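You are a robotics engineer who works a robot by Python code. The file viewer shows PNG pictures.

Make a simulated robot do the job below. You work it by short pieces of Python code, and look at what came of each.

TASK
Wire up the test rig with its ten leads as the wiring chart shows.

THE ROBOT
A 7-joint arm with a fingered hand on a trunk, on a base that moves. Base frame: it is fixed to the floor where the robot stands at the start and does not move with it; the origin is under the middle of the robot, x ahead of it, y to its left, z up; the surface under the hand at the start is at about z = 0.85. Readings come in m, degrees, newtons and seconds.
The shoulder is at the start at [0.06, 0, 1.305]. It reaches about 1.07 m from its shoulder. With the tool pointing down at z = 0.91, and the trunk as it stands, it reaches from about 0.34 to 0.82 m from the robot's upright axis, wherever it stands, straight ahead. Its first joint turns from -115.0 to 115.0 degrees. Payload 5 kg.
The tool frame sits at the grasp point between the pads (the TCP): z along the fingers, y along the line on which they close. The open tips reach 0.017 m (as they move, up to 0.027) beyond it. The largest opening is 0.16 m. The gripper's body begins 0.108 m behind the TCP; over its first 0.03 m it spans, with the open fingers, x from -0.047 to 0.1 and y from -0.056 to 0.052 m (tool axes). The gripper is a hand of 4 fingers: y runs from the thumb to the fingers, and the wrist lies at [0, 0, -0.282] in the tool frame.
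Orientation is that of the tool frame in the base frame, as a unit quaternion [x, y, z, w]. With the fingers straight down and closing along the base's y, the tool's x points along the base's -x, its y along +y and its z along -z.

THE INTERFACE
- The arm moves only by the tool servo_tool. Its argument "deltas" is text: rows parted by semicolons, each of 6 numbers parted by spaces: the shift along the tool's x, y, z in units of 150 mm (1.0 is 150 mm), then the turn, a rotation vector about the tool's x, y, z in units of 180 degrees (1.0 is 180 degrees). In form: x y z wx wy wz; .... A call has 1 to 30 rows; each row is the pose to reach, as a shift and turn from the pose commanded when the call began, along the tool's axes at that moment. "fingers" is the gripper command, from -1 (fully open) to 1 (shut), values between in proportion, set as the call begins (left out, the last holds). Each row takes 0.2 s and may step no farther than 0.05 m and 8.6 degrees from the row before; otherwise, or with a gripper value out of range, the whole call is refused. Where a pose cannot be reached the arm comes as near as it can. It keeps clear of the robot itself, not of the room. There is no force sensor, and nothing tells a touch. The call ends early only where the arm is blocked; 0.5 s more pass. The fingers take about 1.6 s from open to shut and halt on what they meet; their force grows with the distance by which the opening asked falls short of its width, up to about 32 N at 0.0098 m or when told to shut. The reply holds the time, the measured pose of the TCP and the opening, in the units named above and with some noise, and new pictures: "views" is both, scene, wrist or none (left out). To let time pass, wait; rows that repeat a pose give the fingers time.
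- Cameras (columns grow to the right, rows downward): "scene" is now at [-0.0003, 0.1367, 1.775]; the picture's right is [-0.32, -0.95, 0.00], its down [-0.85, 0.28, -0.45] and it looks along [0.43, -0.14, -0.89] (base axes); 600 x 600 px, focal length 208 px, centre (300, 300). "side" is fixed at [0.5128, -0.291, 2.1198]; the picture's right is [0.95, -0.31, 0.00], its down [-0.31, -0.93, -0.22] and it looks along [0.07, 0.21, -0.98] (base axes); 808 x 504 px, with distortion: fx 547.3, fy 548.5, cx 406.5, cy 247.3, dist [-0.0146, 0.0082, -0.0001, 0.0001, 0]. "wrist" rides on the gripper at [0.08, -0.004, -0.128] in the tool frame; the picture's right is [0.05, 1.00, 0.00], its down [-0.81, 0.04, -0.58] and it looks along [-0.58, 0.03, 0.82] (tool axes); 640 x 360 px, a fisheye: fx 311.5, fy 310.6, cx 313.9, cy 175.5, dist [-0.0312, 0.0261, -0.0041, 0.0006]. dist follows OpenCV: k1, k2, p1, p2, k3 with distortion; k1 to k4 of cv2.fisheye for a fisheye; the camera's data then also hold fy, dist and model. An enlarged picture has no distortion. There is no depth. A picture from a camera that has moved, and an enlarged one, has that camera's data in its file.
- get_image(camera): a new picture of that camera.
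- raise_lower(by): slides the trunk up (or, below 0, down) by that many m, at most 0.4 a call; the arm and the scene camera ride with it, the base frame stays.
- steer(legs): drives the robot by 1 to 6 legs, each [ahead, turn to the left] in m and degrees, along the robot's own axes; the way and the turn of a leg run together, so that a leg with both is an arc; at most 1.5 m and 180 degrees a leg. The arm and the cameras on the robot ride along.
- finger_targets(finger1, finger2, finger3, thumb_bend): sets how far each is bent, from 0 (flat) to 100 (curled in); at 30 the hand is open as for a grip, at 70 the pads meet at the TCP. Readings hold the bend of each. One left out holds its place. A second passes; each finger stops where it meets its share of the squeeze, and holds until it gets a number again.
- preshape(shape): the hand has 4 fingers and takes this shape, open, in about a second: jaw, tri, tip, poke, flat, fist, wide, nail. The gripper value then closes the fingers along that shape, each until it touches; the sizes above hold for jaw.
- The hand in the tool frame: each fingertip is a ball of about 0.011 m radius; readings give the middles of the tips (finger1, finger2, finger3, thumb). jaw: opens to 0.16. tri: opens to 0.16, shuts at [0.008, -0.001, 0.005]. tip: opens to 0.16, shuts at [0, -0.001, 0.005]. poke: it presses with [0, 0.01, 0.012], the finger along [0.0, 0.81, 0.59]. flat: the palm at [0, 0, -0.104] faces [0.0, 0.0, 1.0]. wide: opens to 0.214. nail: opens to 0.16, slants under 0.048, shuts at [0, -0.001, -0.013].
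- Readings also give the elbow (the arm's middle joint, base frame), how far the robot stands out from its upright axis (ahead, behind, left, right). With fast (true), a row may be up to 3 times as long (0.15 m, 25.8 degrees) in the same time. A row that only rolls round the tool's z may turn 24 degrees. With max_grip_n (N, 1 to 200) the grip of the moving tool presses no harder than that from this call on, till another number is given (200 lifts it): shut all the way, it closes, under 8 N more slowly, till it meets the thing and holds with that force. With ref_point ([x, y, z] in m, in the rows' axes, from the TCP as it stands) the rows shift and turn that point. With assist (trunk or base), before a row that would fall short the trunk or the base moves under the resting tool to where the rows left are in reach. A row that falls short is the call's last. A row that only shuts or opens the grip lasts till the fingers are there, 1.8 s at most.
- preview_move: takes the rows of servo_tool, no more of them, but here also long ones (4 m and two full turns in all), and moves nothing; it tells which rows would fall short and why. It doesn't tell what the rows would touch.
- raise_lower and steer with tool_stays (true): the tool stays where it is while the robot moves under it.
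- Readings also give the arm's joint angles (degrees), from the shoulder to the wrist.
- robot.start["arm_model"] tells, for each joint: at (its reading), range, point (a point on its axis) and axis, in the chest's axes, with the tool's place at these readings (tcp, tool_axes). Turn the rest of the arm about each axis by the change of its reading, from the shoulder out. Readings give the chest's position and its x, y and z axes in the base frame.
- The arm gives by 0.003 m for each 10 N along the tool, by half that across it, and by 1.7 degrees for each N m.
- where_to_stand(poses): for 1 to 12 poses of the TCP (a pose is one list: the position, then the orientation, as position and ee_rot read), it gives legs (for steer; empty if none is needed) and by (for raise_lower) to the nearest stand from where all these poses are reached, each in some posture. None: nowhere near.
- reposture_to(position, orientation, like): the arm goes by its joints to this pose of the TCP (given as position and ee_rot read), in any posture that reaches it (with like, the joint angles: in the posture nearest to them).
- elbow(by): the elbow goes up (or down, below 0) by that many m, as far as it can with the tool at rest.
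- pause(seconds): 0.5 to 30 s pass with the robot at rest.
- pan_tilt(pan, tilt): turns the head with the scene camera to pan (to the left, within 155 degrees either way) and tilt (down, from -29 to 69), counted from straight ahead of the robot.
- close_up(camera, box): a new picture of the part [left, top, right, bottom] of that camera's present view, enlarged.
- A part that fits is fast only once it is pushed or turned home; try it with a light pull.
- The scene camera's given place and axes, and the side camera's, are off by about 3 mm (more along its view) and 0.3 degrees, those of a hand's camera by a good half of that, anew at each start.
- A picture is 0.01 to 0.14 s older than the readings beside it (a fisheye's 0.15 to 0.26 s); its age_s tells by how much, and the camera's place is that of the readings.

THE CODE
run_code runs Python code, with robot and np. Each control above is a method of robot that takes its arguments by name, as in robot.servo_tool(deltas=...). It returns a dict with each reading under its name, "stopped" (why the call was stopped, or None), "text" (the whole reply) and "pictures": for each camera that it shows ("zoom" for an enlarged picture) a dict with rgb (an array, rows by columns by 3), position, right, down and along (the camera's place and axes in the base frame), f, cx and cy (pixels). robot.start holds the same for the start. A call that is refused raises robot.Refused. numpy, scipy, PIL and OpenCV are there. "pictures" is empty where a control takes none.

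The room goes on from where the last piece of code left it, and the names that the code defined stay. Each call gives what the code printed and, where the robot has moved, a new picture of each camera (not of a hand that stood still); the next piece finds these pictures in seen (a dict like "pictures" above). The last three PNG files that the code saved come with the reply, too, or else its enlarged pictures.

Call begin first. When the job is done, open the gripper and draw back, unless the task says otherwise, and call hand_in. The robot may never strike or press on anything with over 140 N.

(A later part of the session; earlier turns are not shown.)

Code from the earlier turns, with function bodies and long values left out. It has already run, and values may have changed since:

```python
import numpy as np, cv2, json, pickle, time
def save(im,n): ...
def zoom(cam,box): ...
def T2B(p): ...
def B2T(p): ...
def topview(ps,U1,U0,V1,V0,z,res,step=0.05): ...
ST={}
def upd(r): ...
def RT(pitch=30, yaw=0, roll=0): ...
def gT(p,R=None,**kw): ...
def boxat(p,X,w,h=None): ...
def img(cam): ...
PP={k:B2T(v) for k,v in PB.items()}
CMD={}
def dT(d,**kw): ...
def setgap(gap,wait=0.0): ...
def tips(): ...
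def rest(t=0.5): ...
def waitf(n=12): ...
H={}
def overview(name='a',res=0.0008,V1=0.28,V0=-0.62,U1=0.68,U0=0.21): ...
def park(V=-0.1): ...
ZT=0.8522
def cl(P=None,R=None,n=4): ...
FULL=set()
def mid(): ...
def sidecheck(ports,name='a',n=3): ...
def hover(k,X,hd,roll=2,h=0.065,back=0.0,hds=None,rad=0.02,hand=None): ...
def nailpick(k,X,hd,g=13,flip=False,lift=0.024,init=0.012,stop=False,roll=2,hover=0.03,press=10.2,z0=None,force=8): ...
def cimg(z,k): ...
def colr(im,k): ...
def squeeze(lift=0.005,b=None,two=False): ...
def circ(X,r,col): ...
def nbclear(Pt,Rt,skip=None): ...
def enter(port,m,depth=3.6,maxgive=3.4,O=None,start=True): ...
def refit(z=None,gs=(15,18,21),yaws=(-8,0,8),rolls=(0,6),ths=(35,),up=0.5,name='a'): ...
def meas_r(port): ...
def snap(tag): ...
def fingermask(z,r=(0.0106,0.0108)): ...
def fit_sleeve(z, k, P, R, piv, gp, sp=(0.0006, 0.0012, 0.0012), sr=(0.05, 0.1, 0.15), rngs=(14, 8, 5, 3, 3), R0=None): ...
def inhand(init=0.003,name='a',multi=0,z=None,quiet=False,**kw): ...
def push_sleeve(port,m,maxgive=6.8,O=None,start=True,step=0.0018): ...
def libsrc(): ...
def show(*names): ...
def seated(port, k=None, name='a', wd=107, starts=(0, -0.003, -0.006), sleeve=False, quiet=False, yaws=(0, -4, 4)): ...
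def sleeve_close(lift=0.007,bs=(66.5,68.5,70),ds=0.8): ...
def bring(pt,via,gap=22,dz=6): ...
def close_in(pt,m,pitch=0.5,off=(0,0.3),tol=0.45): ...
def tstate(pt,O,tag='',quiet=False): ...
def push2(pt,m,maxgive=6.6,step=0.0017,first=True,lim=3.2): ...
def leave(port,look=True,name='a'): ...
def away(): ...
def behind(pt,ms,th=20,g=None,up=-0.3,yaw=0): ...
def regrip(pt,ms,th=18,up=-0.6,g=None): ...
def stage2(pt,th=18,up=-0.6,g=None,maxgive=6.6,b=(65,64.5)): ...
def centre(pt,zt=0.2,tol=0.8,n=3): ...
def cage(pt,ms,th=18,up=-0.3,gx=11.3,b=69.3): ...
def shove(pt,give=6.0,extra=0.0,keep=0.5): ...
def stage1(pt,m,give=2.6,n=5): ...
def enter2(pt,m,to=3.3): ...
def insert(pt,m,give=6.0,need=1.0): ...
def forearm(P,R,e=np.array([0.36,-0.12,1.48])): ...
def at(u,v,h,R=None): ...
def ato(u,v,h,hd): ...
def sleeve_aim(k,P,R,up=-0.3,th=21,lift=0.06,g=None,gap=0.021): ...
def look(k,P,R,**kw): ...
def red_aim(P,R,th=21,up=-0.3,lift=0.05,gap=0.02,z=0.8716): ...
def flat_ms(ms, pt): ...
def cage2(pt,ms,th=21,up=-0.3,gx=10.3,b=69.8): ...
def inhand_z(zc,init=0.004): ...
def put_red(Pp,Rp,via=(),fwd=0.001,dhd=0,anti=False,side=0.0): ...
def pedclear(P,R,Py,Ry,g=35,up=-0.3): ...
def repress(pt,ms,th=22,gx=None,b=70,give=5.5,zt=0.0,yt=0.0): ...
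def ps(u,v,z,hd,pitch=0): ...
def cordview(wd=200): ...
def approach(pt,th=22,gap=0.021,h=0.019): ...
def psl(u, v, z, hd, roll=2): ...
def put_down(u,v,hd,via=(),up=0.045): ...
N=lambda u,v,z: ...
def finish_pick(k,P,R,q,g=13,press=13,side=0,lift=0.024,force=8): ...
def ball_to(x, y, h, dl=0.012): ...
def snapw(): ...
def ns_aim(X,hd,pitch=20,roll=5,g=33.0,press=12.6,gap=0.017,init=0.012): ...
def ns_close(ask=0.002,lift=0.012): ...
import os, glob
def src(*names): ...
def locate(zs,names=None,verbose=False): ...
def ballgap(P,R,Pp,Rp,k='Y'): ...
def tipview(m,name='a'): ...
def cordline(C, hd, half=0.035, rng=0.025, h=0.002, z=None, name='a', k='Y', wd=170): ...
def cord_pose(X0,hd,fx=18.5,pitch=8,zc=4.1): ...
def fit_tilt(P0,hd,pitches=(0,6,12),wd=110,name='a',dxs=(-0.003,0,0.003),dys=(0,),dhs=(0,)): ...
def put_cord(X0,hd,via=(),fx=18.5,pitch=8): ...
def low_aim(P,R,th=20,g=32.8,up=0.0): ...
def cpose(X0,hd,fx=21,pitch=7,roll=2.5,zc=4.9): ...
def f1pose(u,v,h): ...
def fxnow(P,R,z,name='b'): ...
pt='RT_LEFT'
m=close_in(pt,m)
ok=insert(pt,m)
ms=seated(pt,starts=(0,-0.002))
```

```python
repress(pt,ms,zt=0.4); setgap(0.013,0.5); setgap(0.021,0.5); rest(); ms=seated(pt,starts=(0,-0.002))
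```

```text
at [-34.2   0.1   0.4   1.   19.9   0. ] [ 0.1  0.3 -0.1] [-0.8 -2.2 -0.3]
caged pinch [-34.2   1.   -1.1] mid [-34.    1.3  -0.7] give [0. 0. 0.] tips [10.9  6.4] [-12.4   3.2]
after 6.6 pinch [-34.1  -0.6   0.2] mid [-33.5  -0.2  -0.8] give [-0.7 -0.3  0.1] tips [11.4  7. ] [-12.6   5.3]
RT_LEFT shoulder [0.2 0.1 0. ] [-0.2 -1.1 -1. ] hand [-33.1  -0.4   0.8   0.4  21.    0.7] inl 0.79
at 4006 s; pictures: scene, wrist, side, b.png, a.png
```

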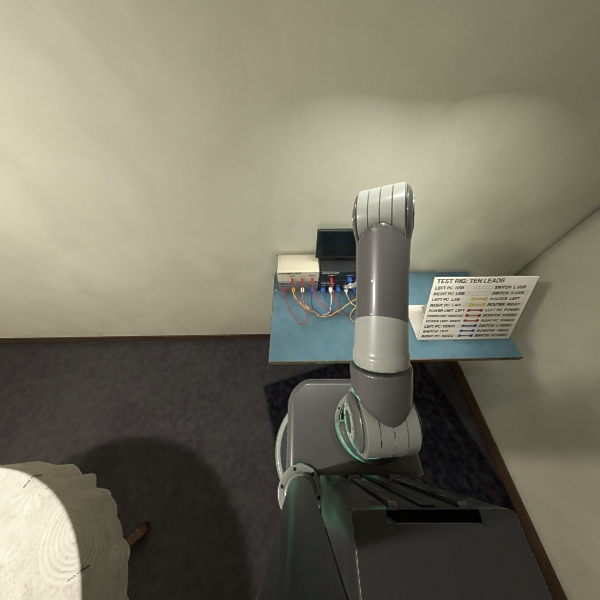

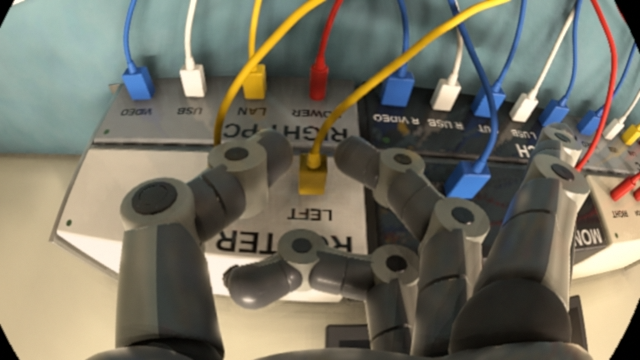

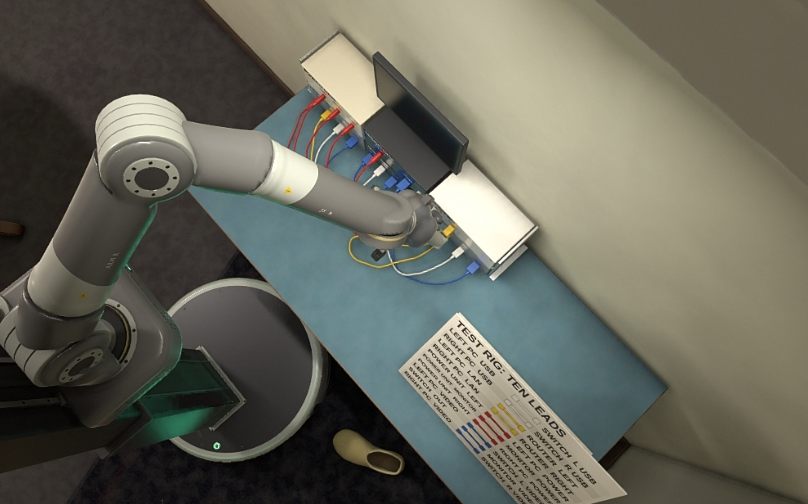

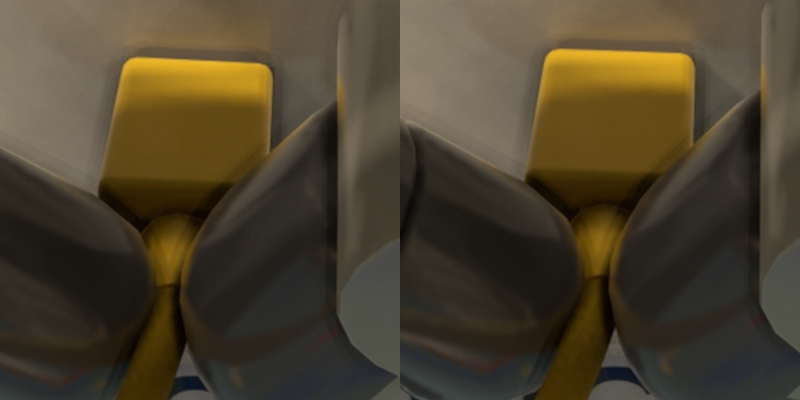

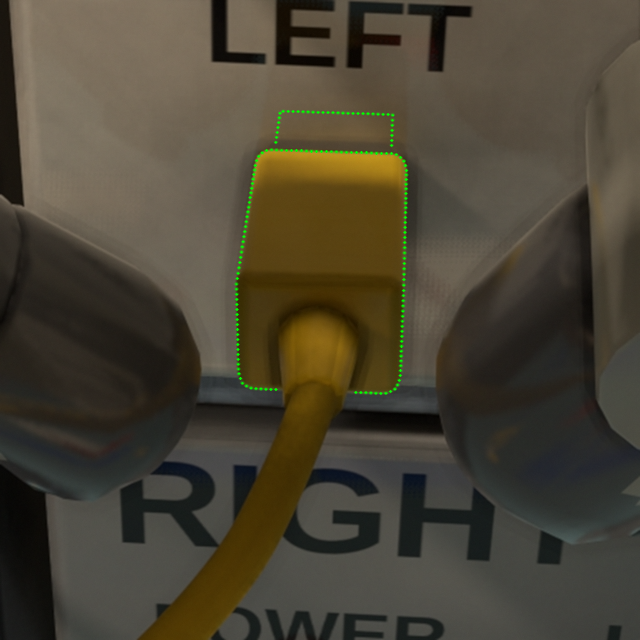

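```python
dT([-0.003,0,0.017],dl=0.006); setgap(0.03,0.5); dT([-0.015,0,0.04],dl=0.015); dT([-.07,0,.04]); gT([.46,.15,1.08],RT(20,0)); park(); rest(); overview('b')
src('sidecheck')
order=sorted(PP,key=lambda k:(PP[k][2]>0.9,-PP[k][1])); print(order)
def sheet(ports,name):
    from PIL import Image
    rows=[]
    for i in range(0,len(ports),5):
        sidecheck(ports[i:i+5],'tmp'); im=np.array(Image.open('tmp.png').convert('RGB')); os.remove('tmp.png'); rows.append(im)
    W=max(r.shape[1] for r in rows); save(np.vstack([np.pad(r,((0,0),(0,W-r.shape[1]),(0,0))) for r in rows]),name)
sheet(order[:10],'a'); sheet(order[10:],'c')
```

```text
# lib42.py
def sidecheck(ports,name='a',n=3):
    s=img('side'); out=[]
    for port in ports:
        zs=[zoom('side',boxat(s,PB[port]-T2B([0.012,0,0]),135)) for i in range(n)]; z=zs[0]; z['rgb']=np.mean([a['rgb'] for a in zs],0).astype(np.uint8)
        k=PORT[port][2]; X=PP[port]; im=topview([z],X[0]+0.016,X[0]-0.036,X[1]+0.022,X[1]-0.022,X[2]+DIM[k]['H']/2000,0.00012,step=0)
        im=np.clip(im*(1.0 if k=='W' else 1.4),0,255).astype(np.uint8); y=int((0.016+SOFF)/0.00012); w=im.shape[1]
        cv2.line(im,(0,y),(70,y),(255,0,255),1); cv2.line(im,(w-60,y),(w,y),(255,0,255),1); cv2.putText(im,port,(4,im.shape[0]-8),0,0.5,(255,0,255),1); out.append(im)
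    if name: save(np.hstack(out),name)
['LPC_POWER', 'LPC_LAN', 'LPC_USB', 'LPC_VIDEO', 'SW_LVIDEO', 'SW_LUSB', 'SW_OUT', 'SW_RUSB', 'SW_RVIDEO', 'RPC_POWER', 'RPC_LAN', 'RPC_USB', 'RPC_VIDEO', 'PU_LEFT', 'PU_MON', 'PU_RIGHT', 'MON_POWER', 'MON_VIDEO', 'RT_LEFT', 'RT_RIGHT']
at 4016 s; pictures: scene, wrist, side, b.png, a.png, c.png
```

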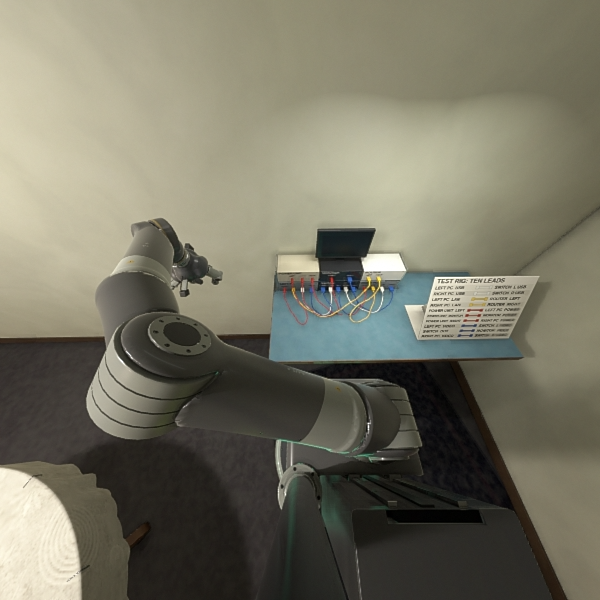

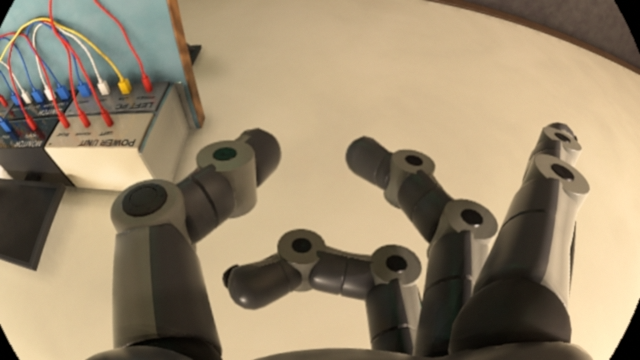

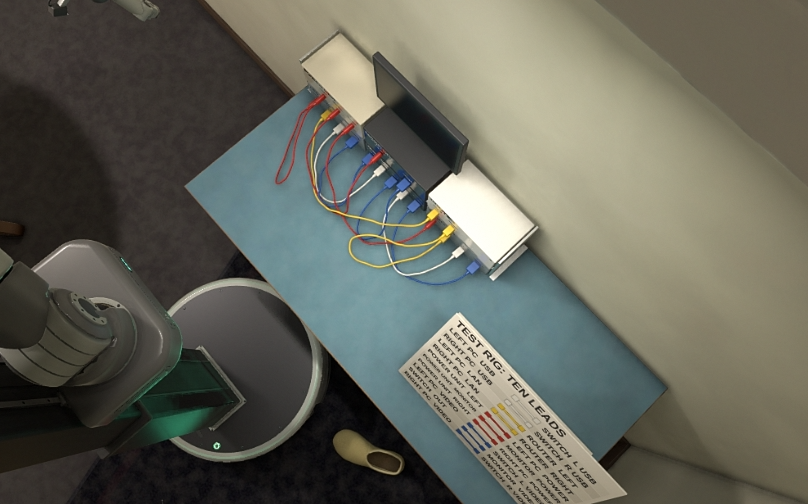

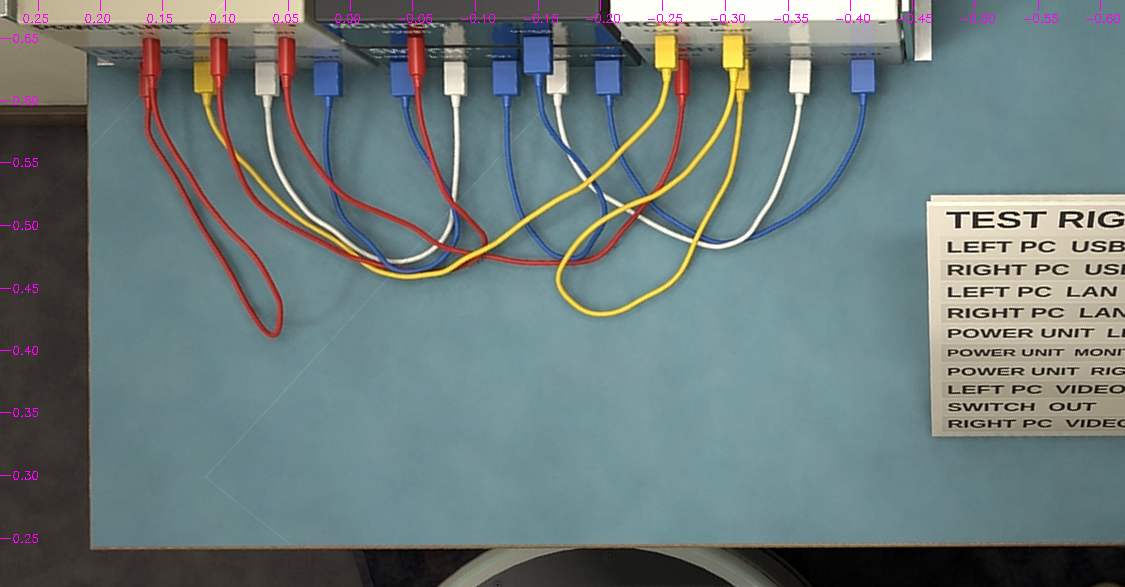

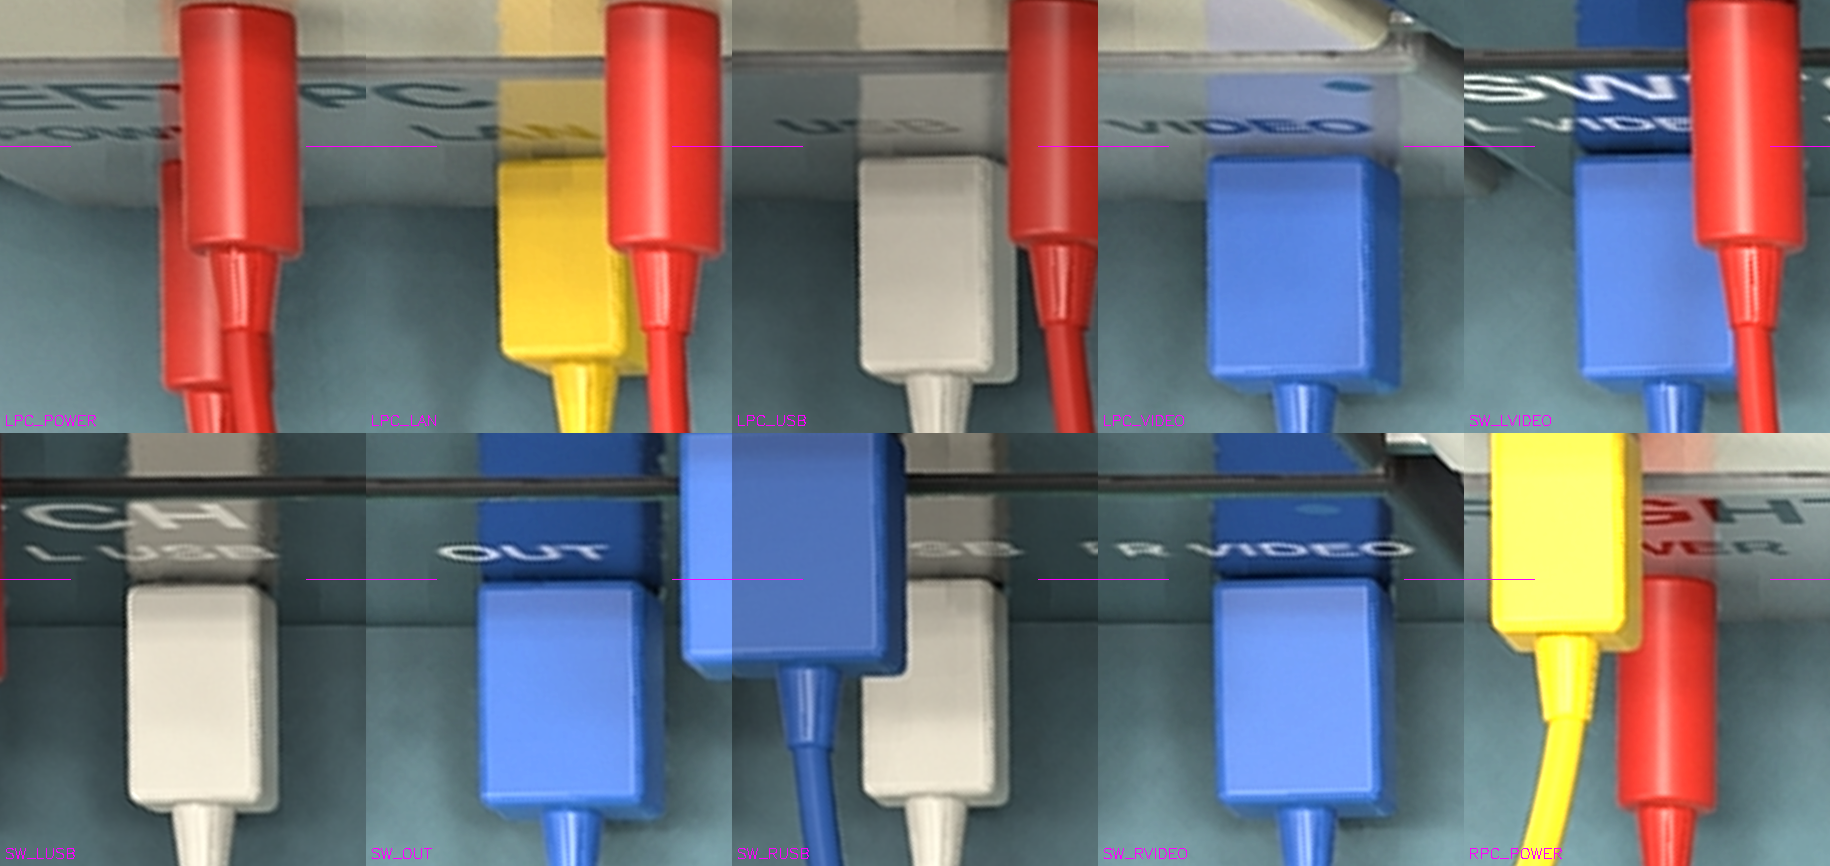

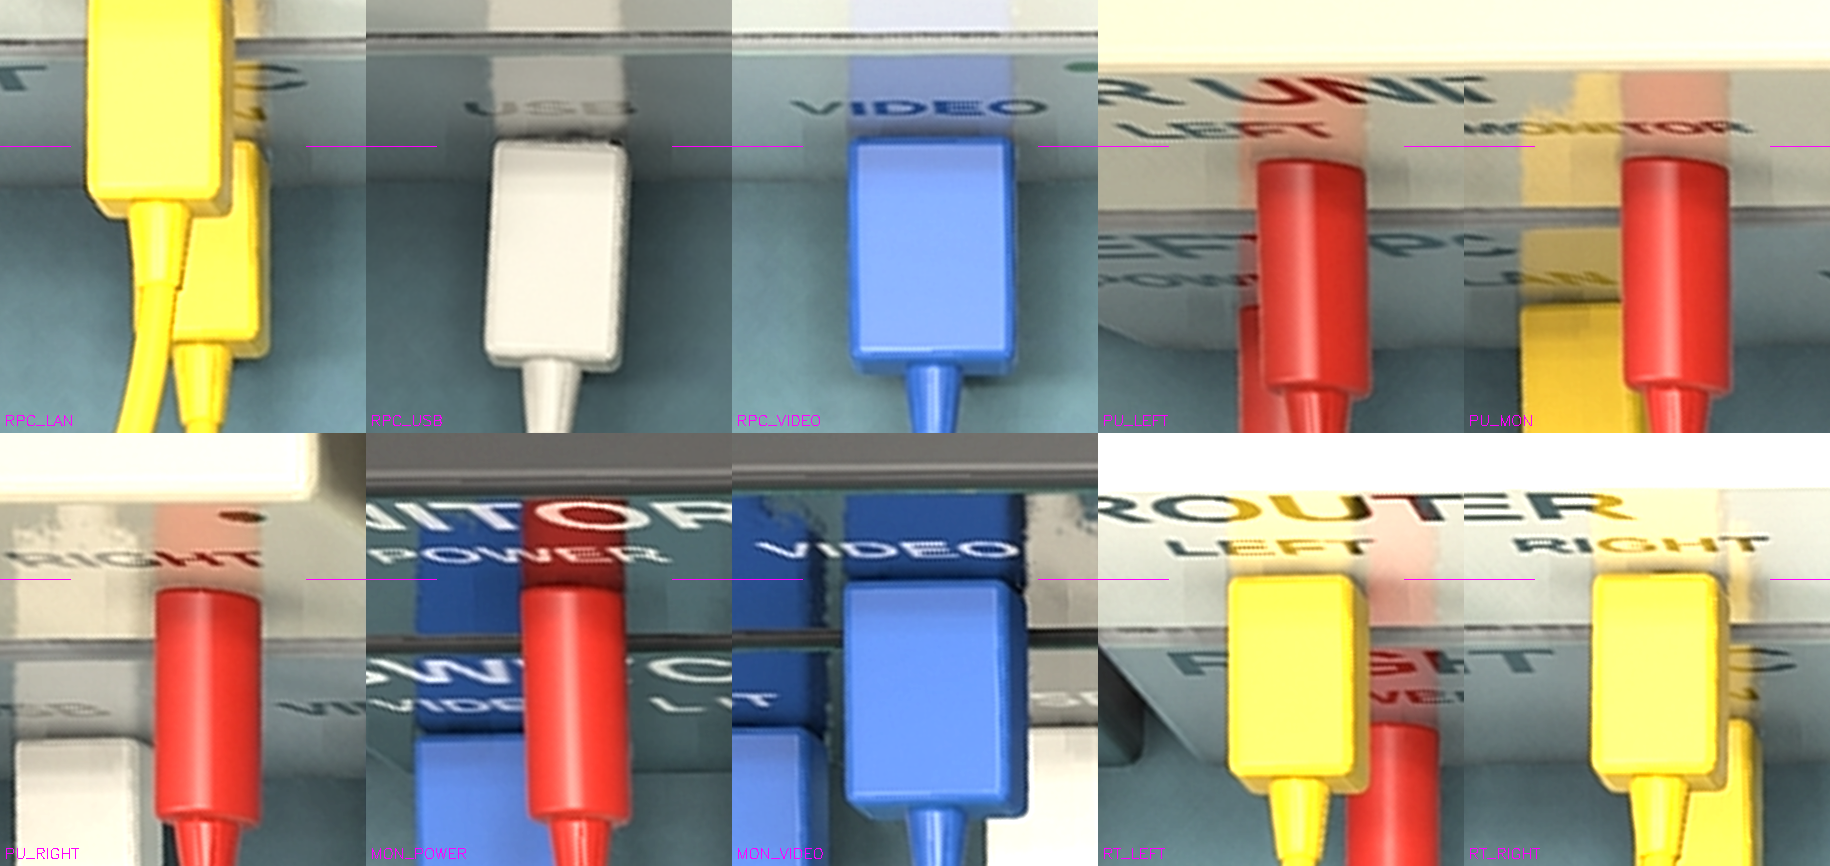

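```python
upd(robot.preshape(shape='jaw')); waitf(); upd(robot.servo_tool(deltas='0 0 0 0 0 0',fingers=-1)); upd(robot.pause(seconds=30)); print(ST['gripper_width'],ST['bend'],B2T(CMD['P']))
zc=zoom('scene',[405,255,555,365]); save(zc['rgb'],'a')
s=img('side'); zs_=[zoom('side',boxat(s,T2B([0.54,V,ZT+.03]),200)) for V in (0.1,-0.02,-0.14,-0.26,-0.38)]
save(topview(zs_,0.67,0.39,0.21,-0.45,ZT+0.004,0.00038,step=0),'b')
sheet(['LPC_LAN','RT_LEFT','RT_RIGHT','MON_VIDEO','MON_POWER','PU_MON','LPC_VIDEO','SW_LVIDEO','SW_LUSB','SW_OUT'],'c')
```

```text
0.1599 [30.0, 30.0, 30.0, 29.0] [0.45 0.42 1.15]
at 4048 s; pictures: scene, wrist, side, a.png, b.png, c.png
```

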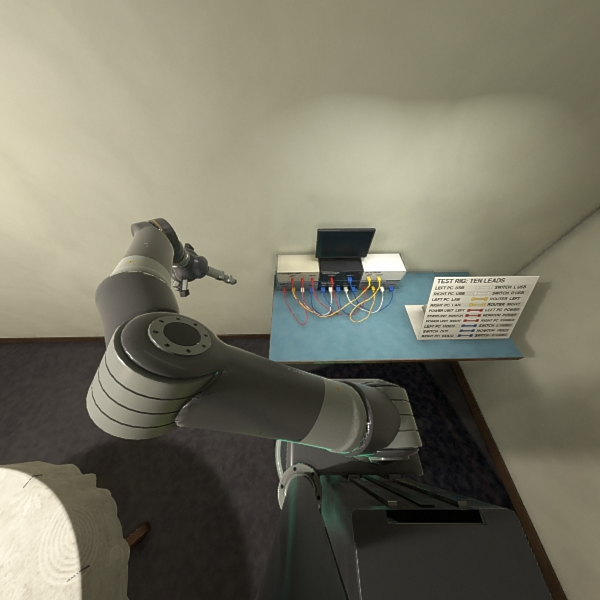

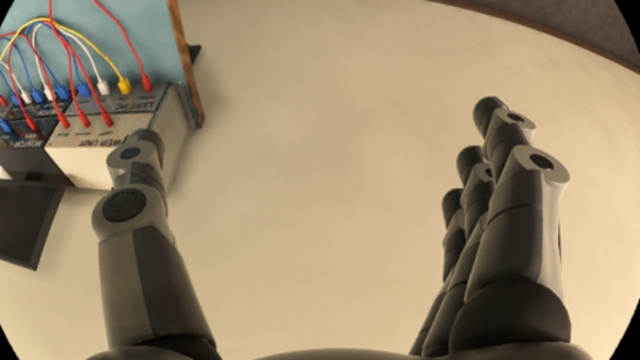

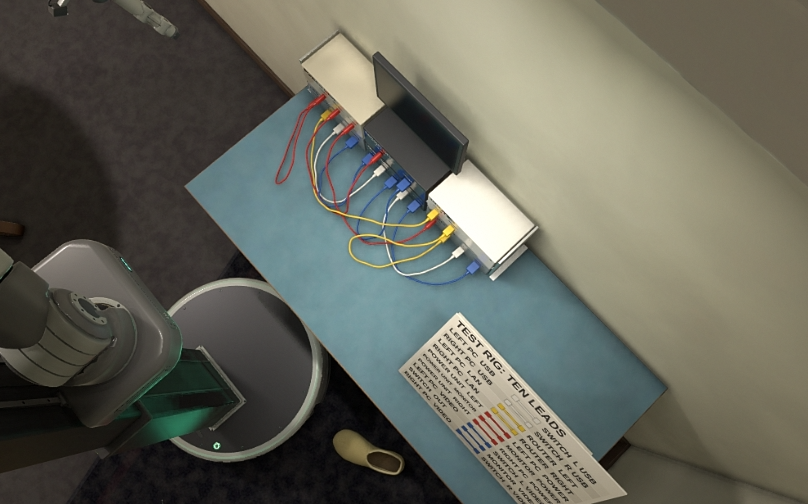

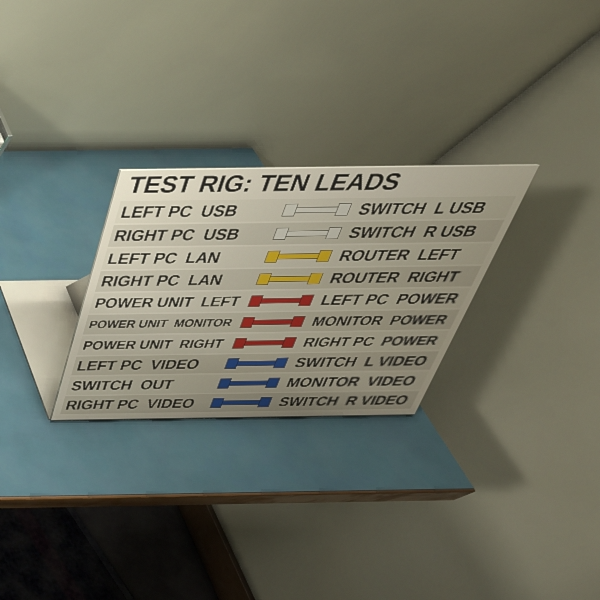

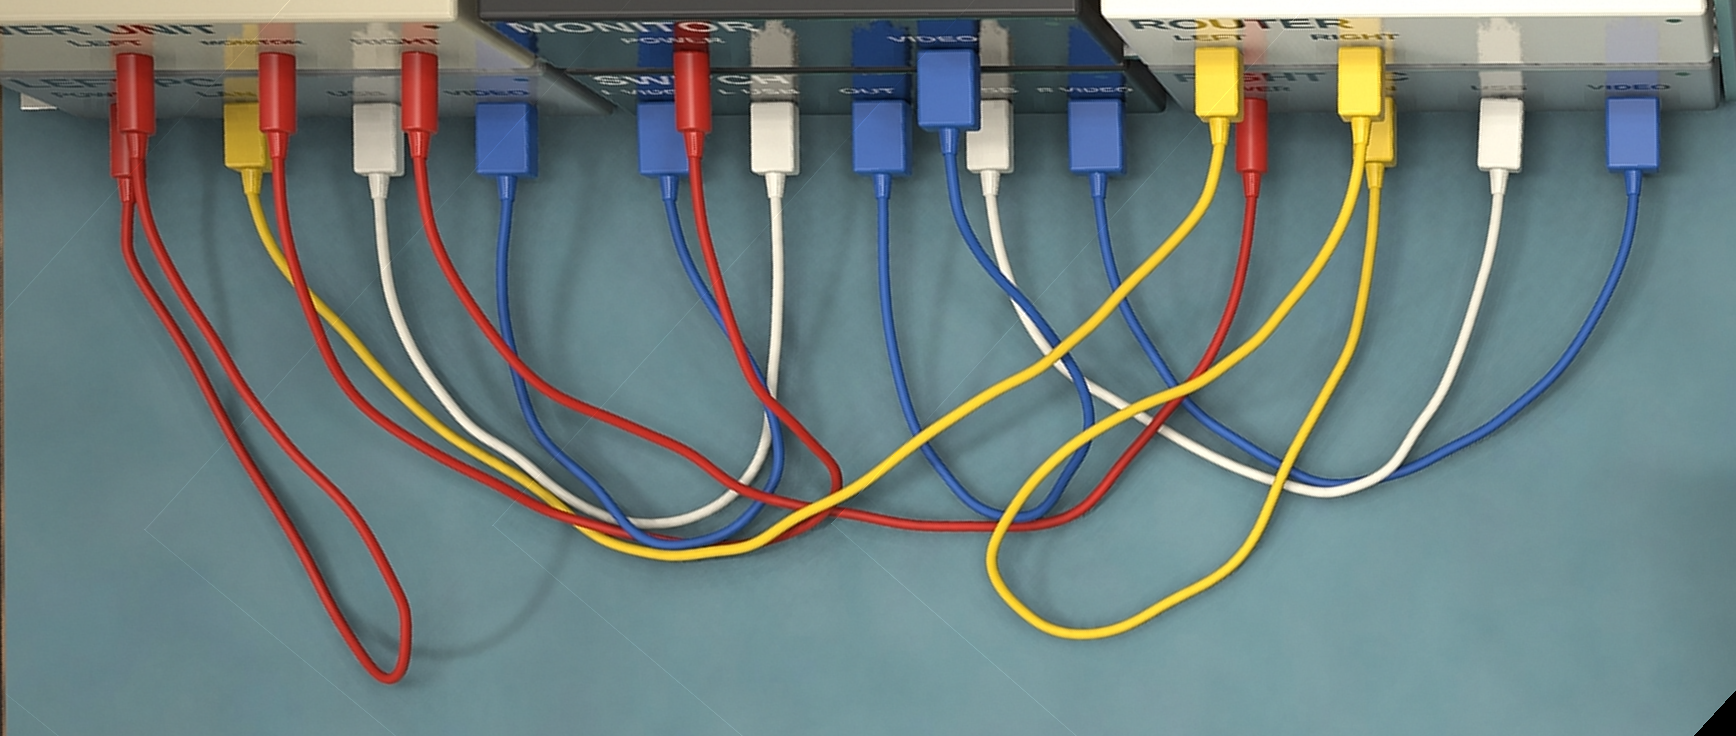

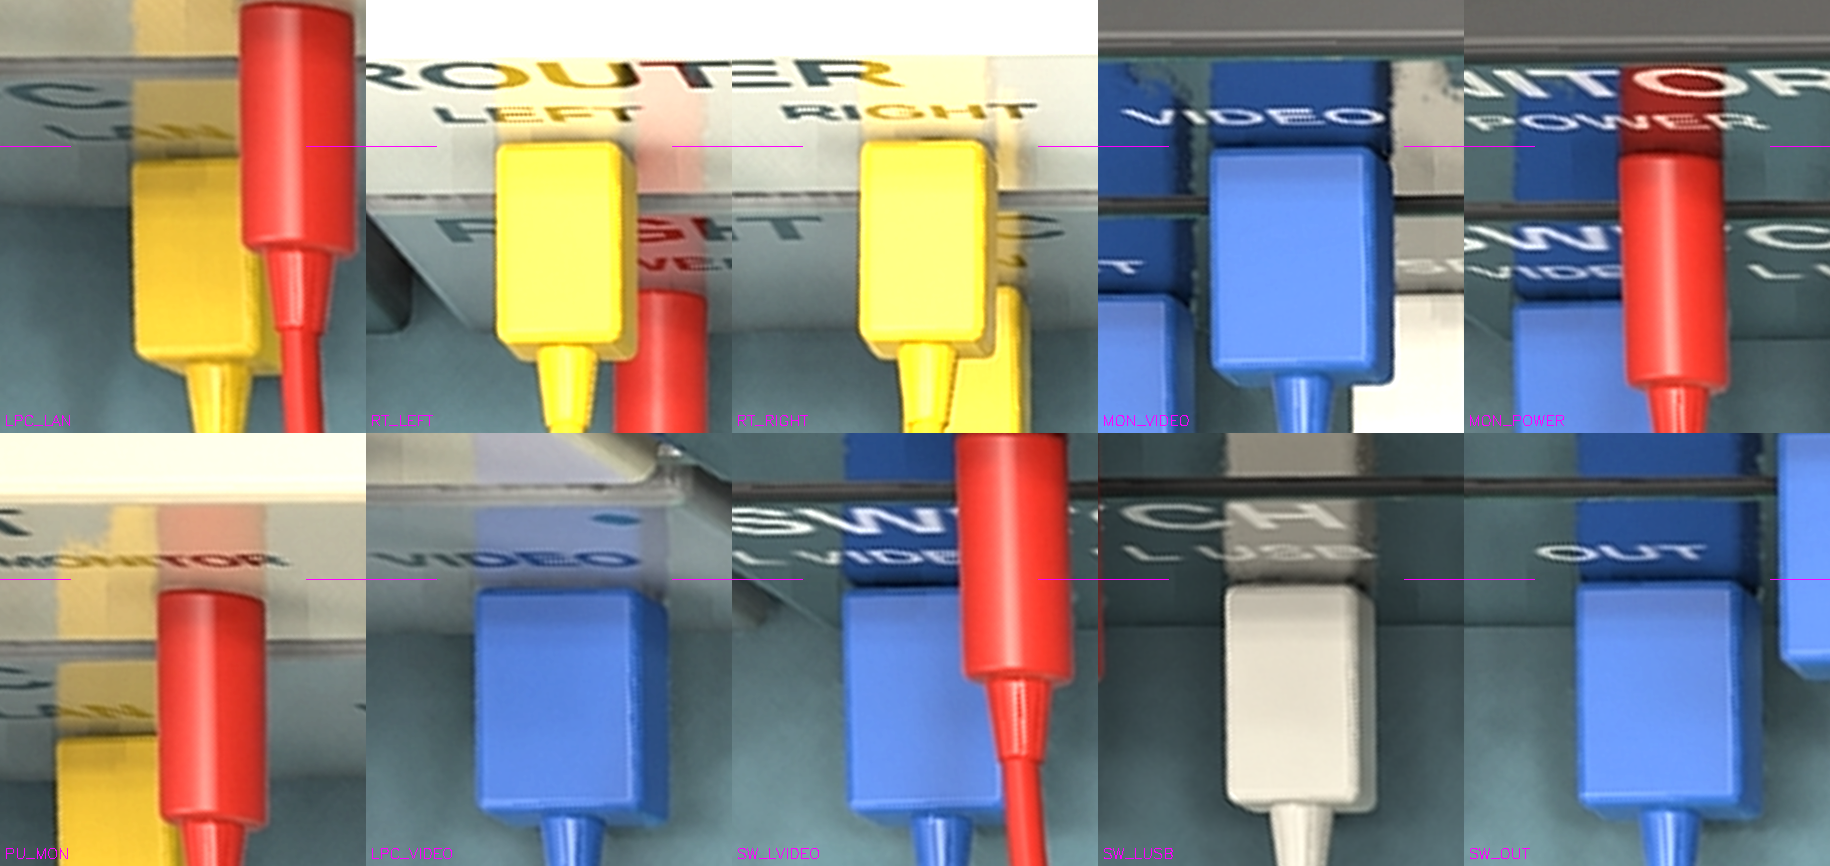

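Request:
hand_in()

```text
Handed in.
```

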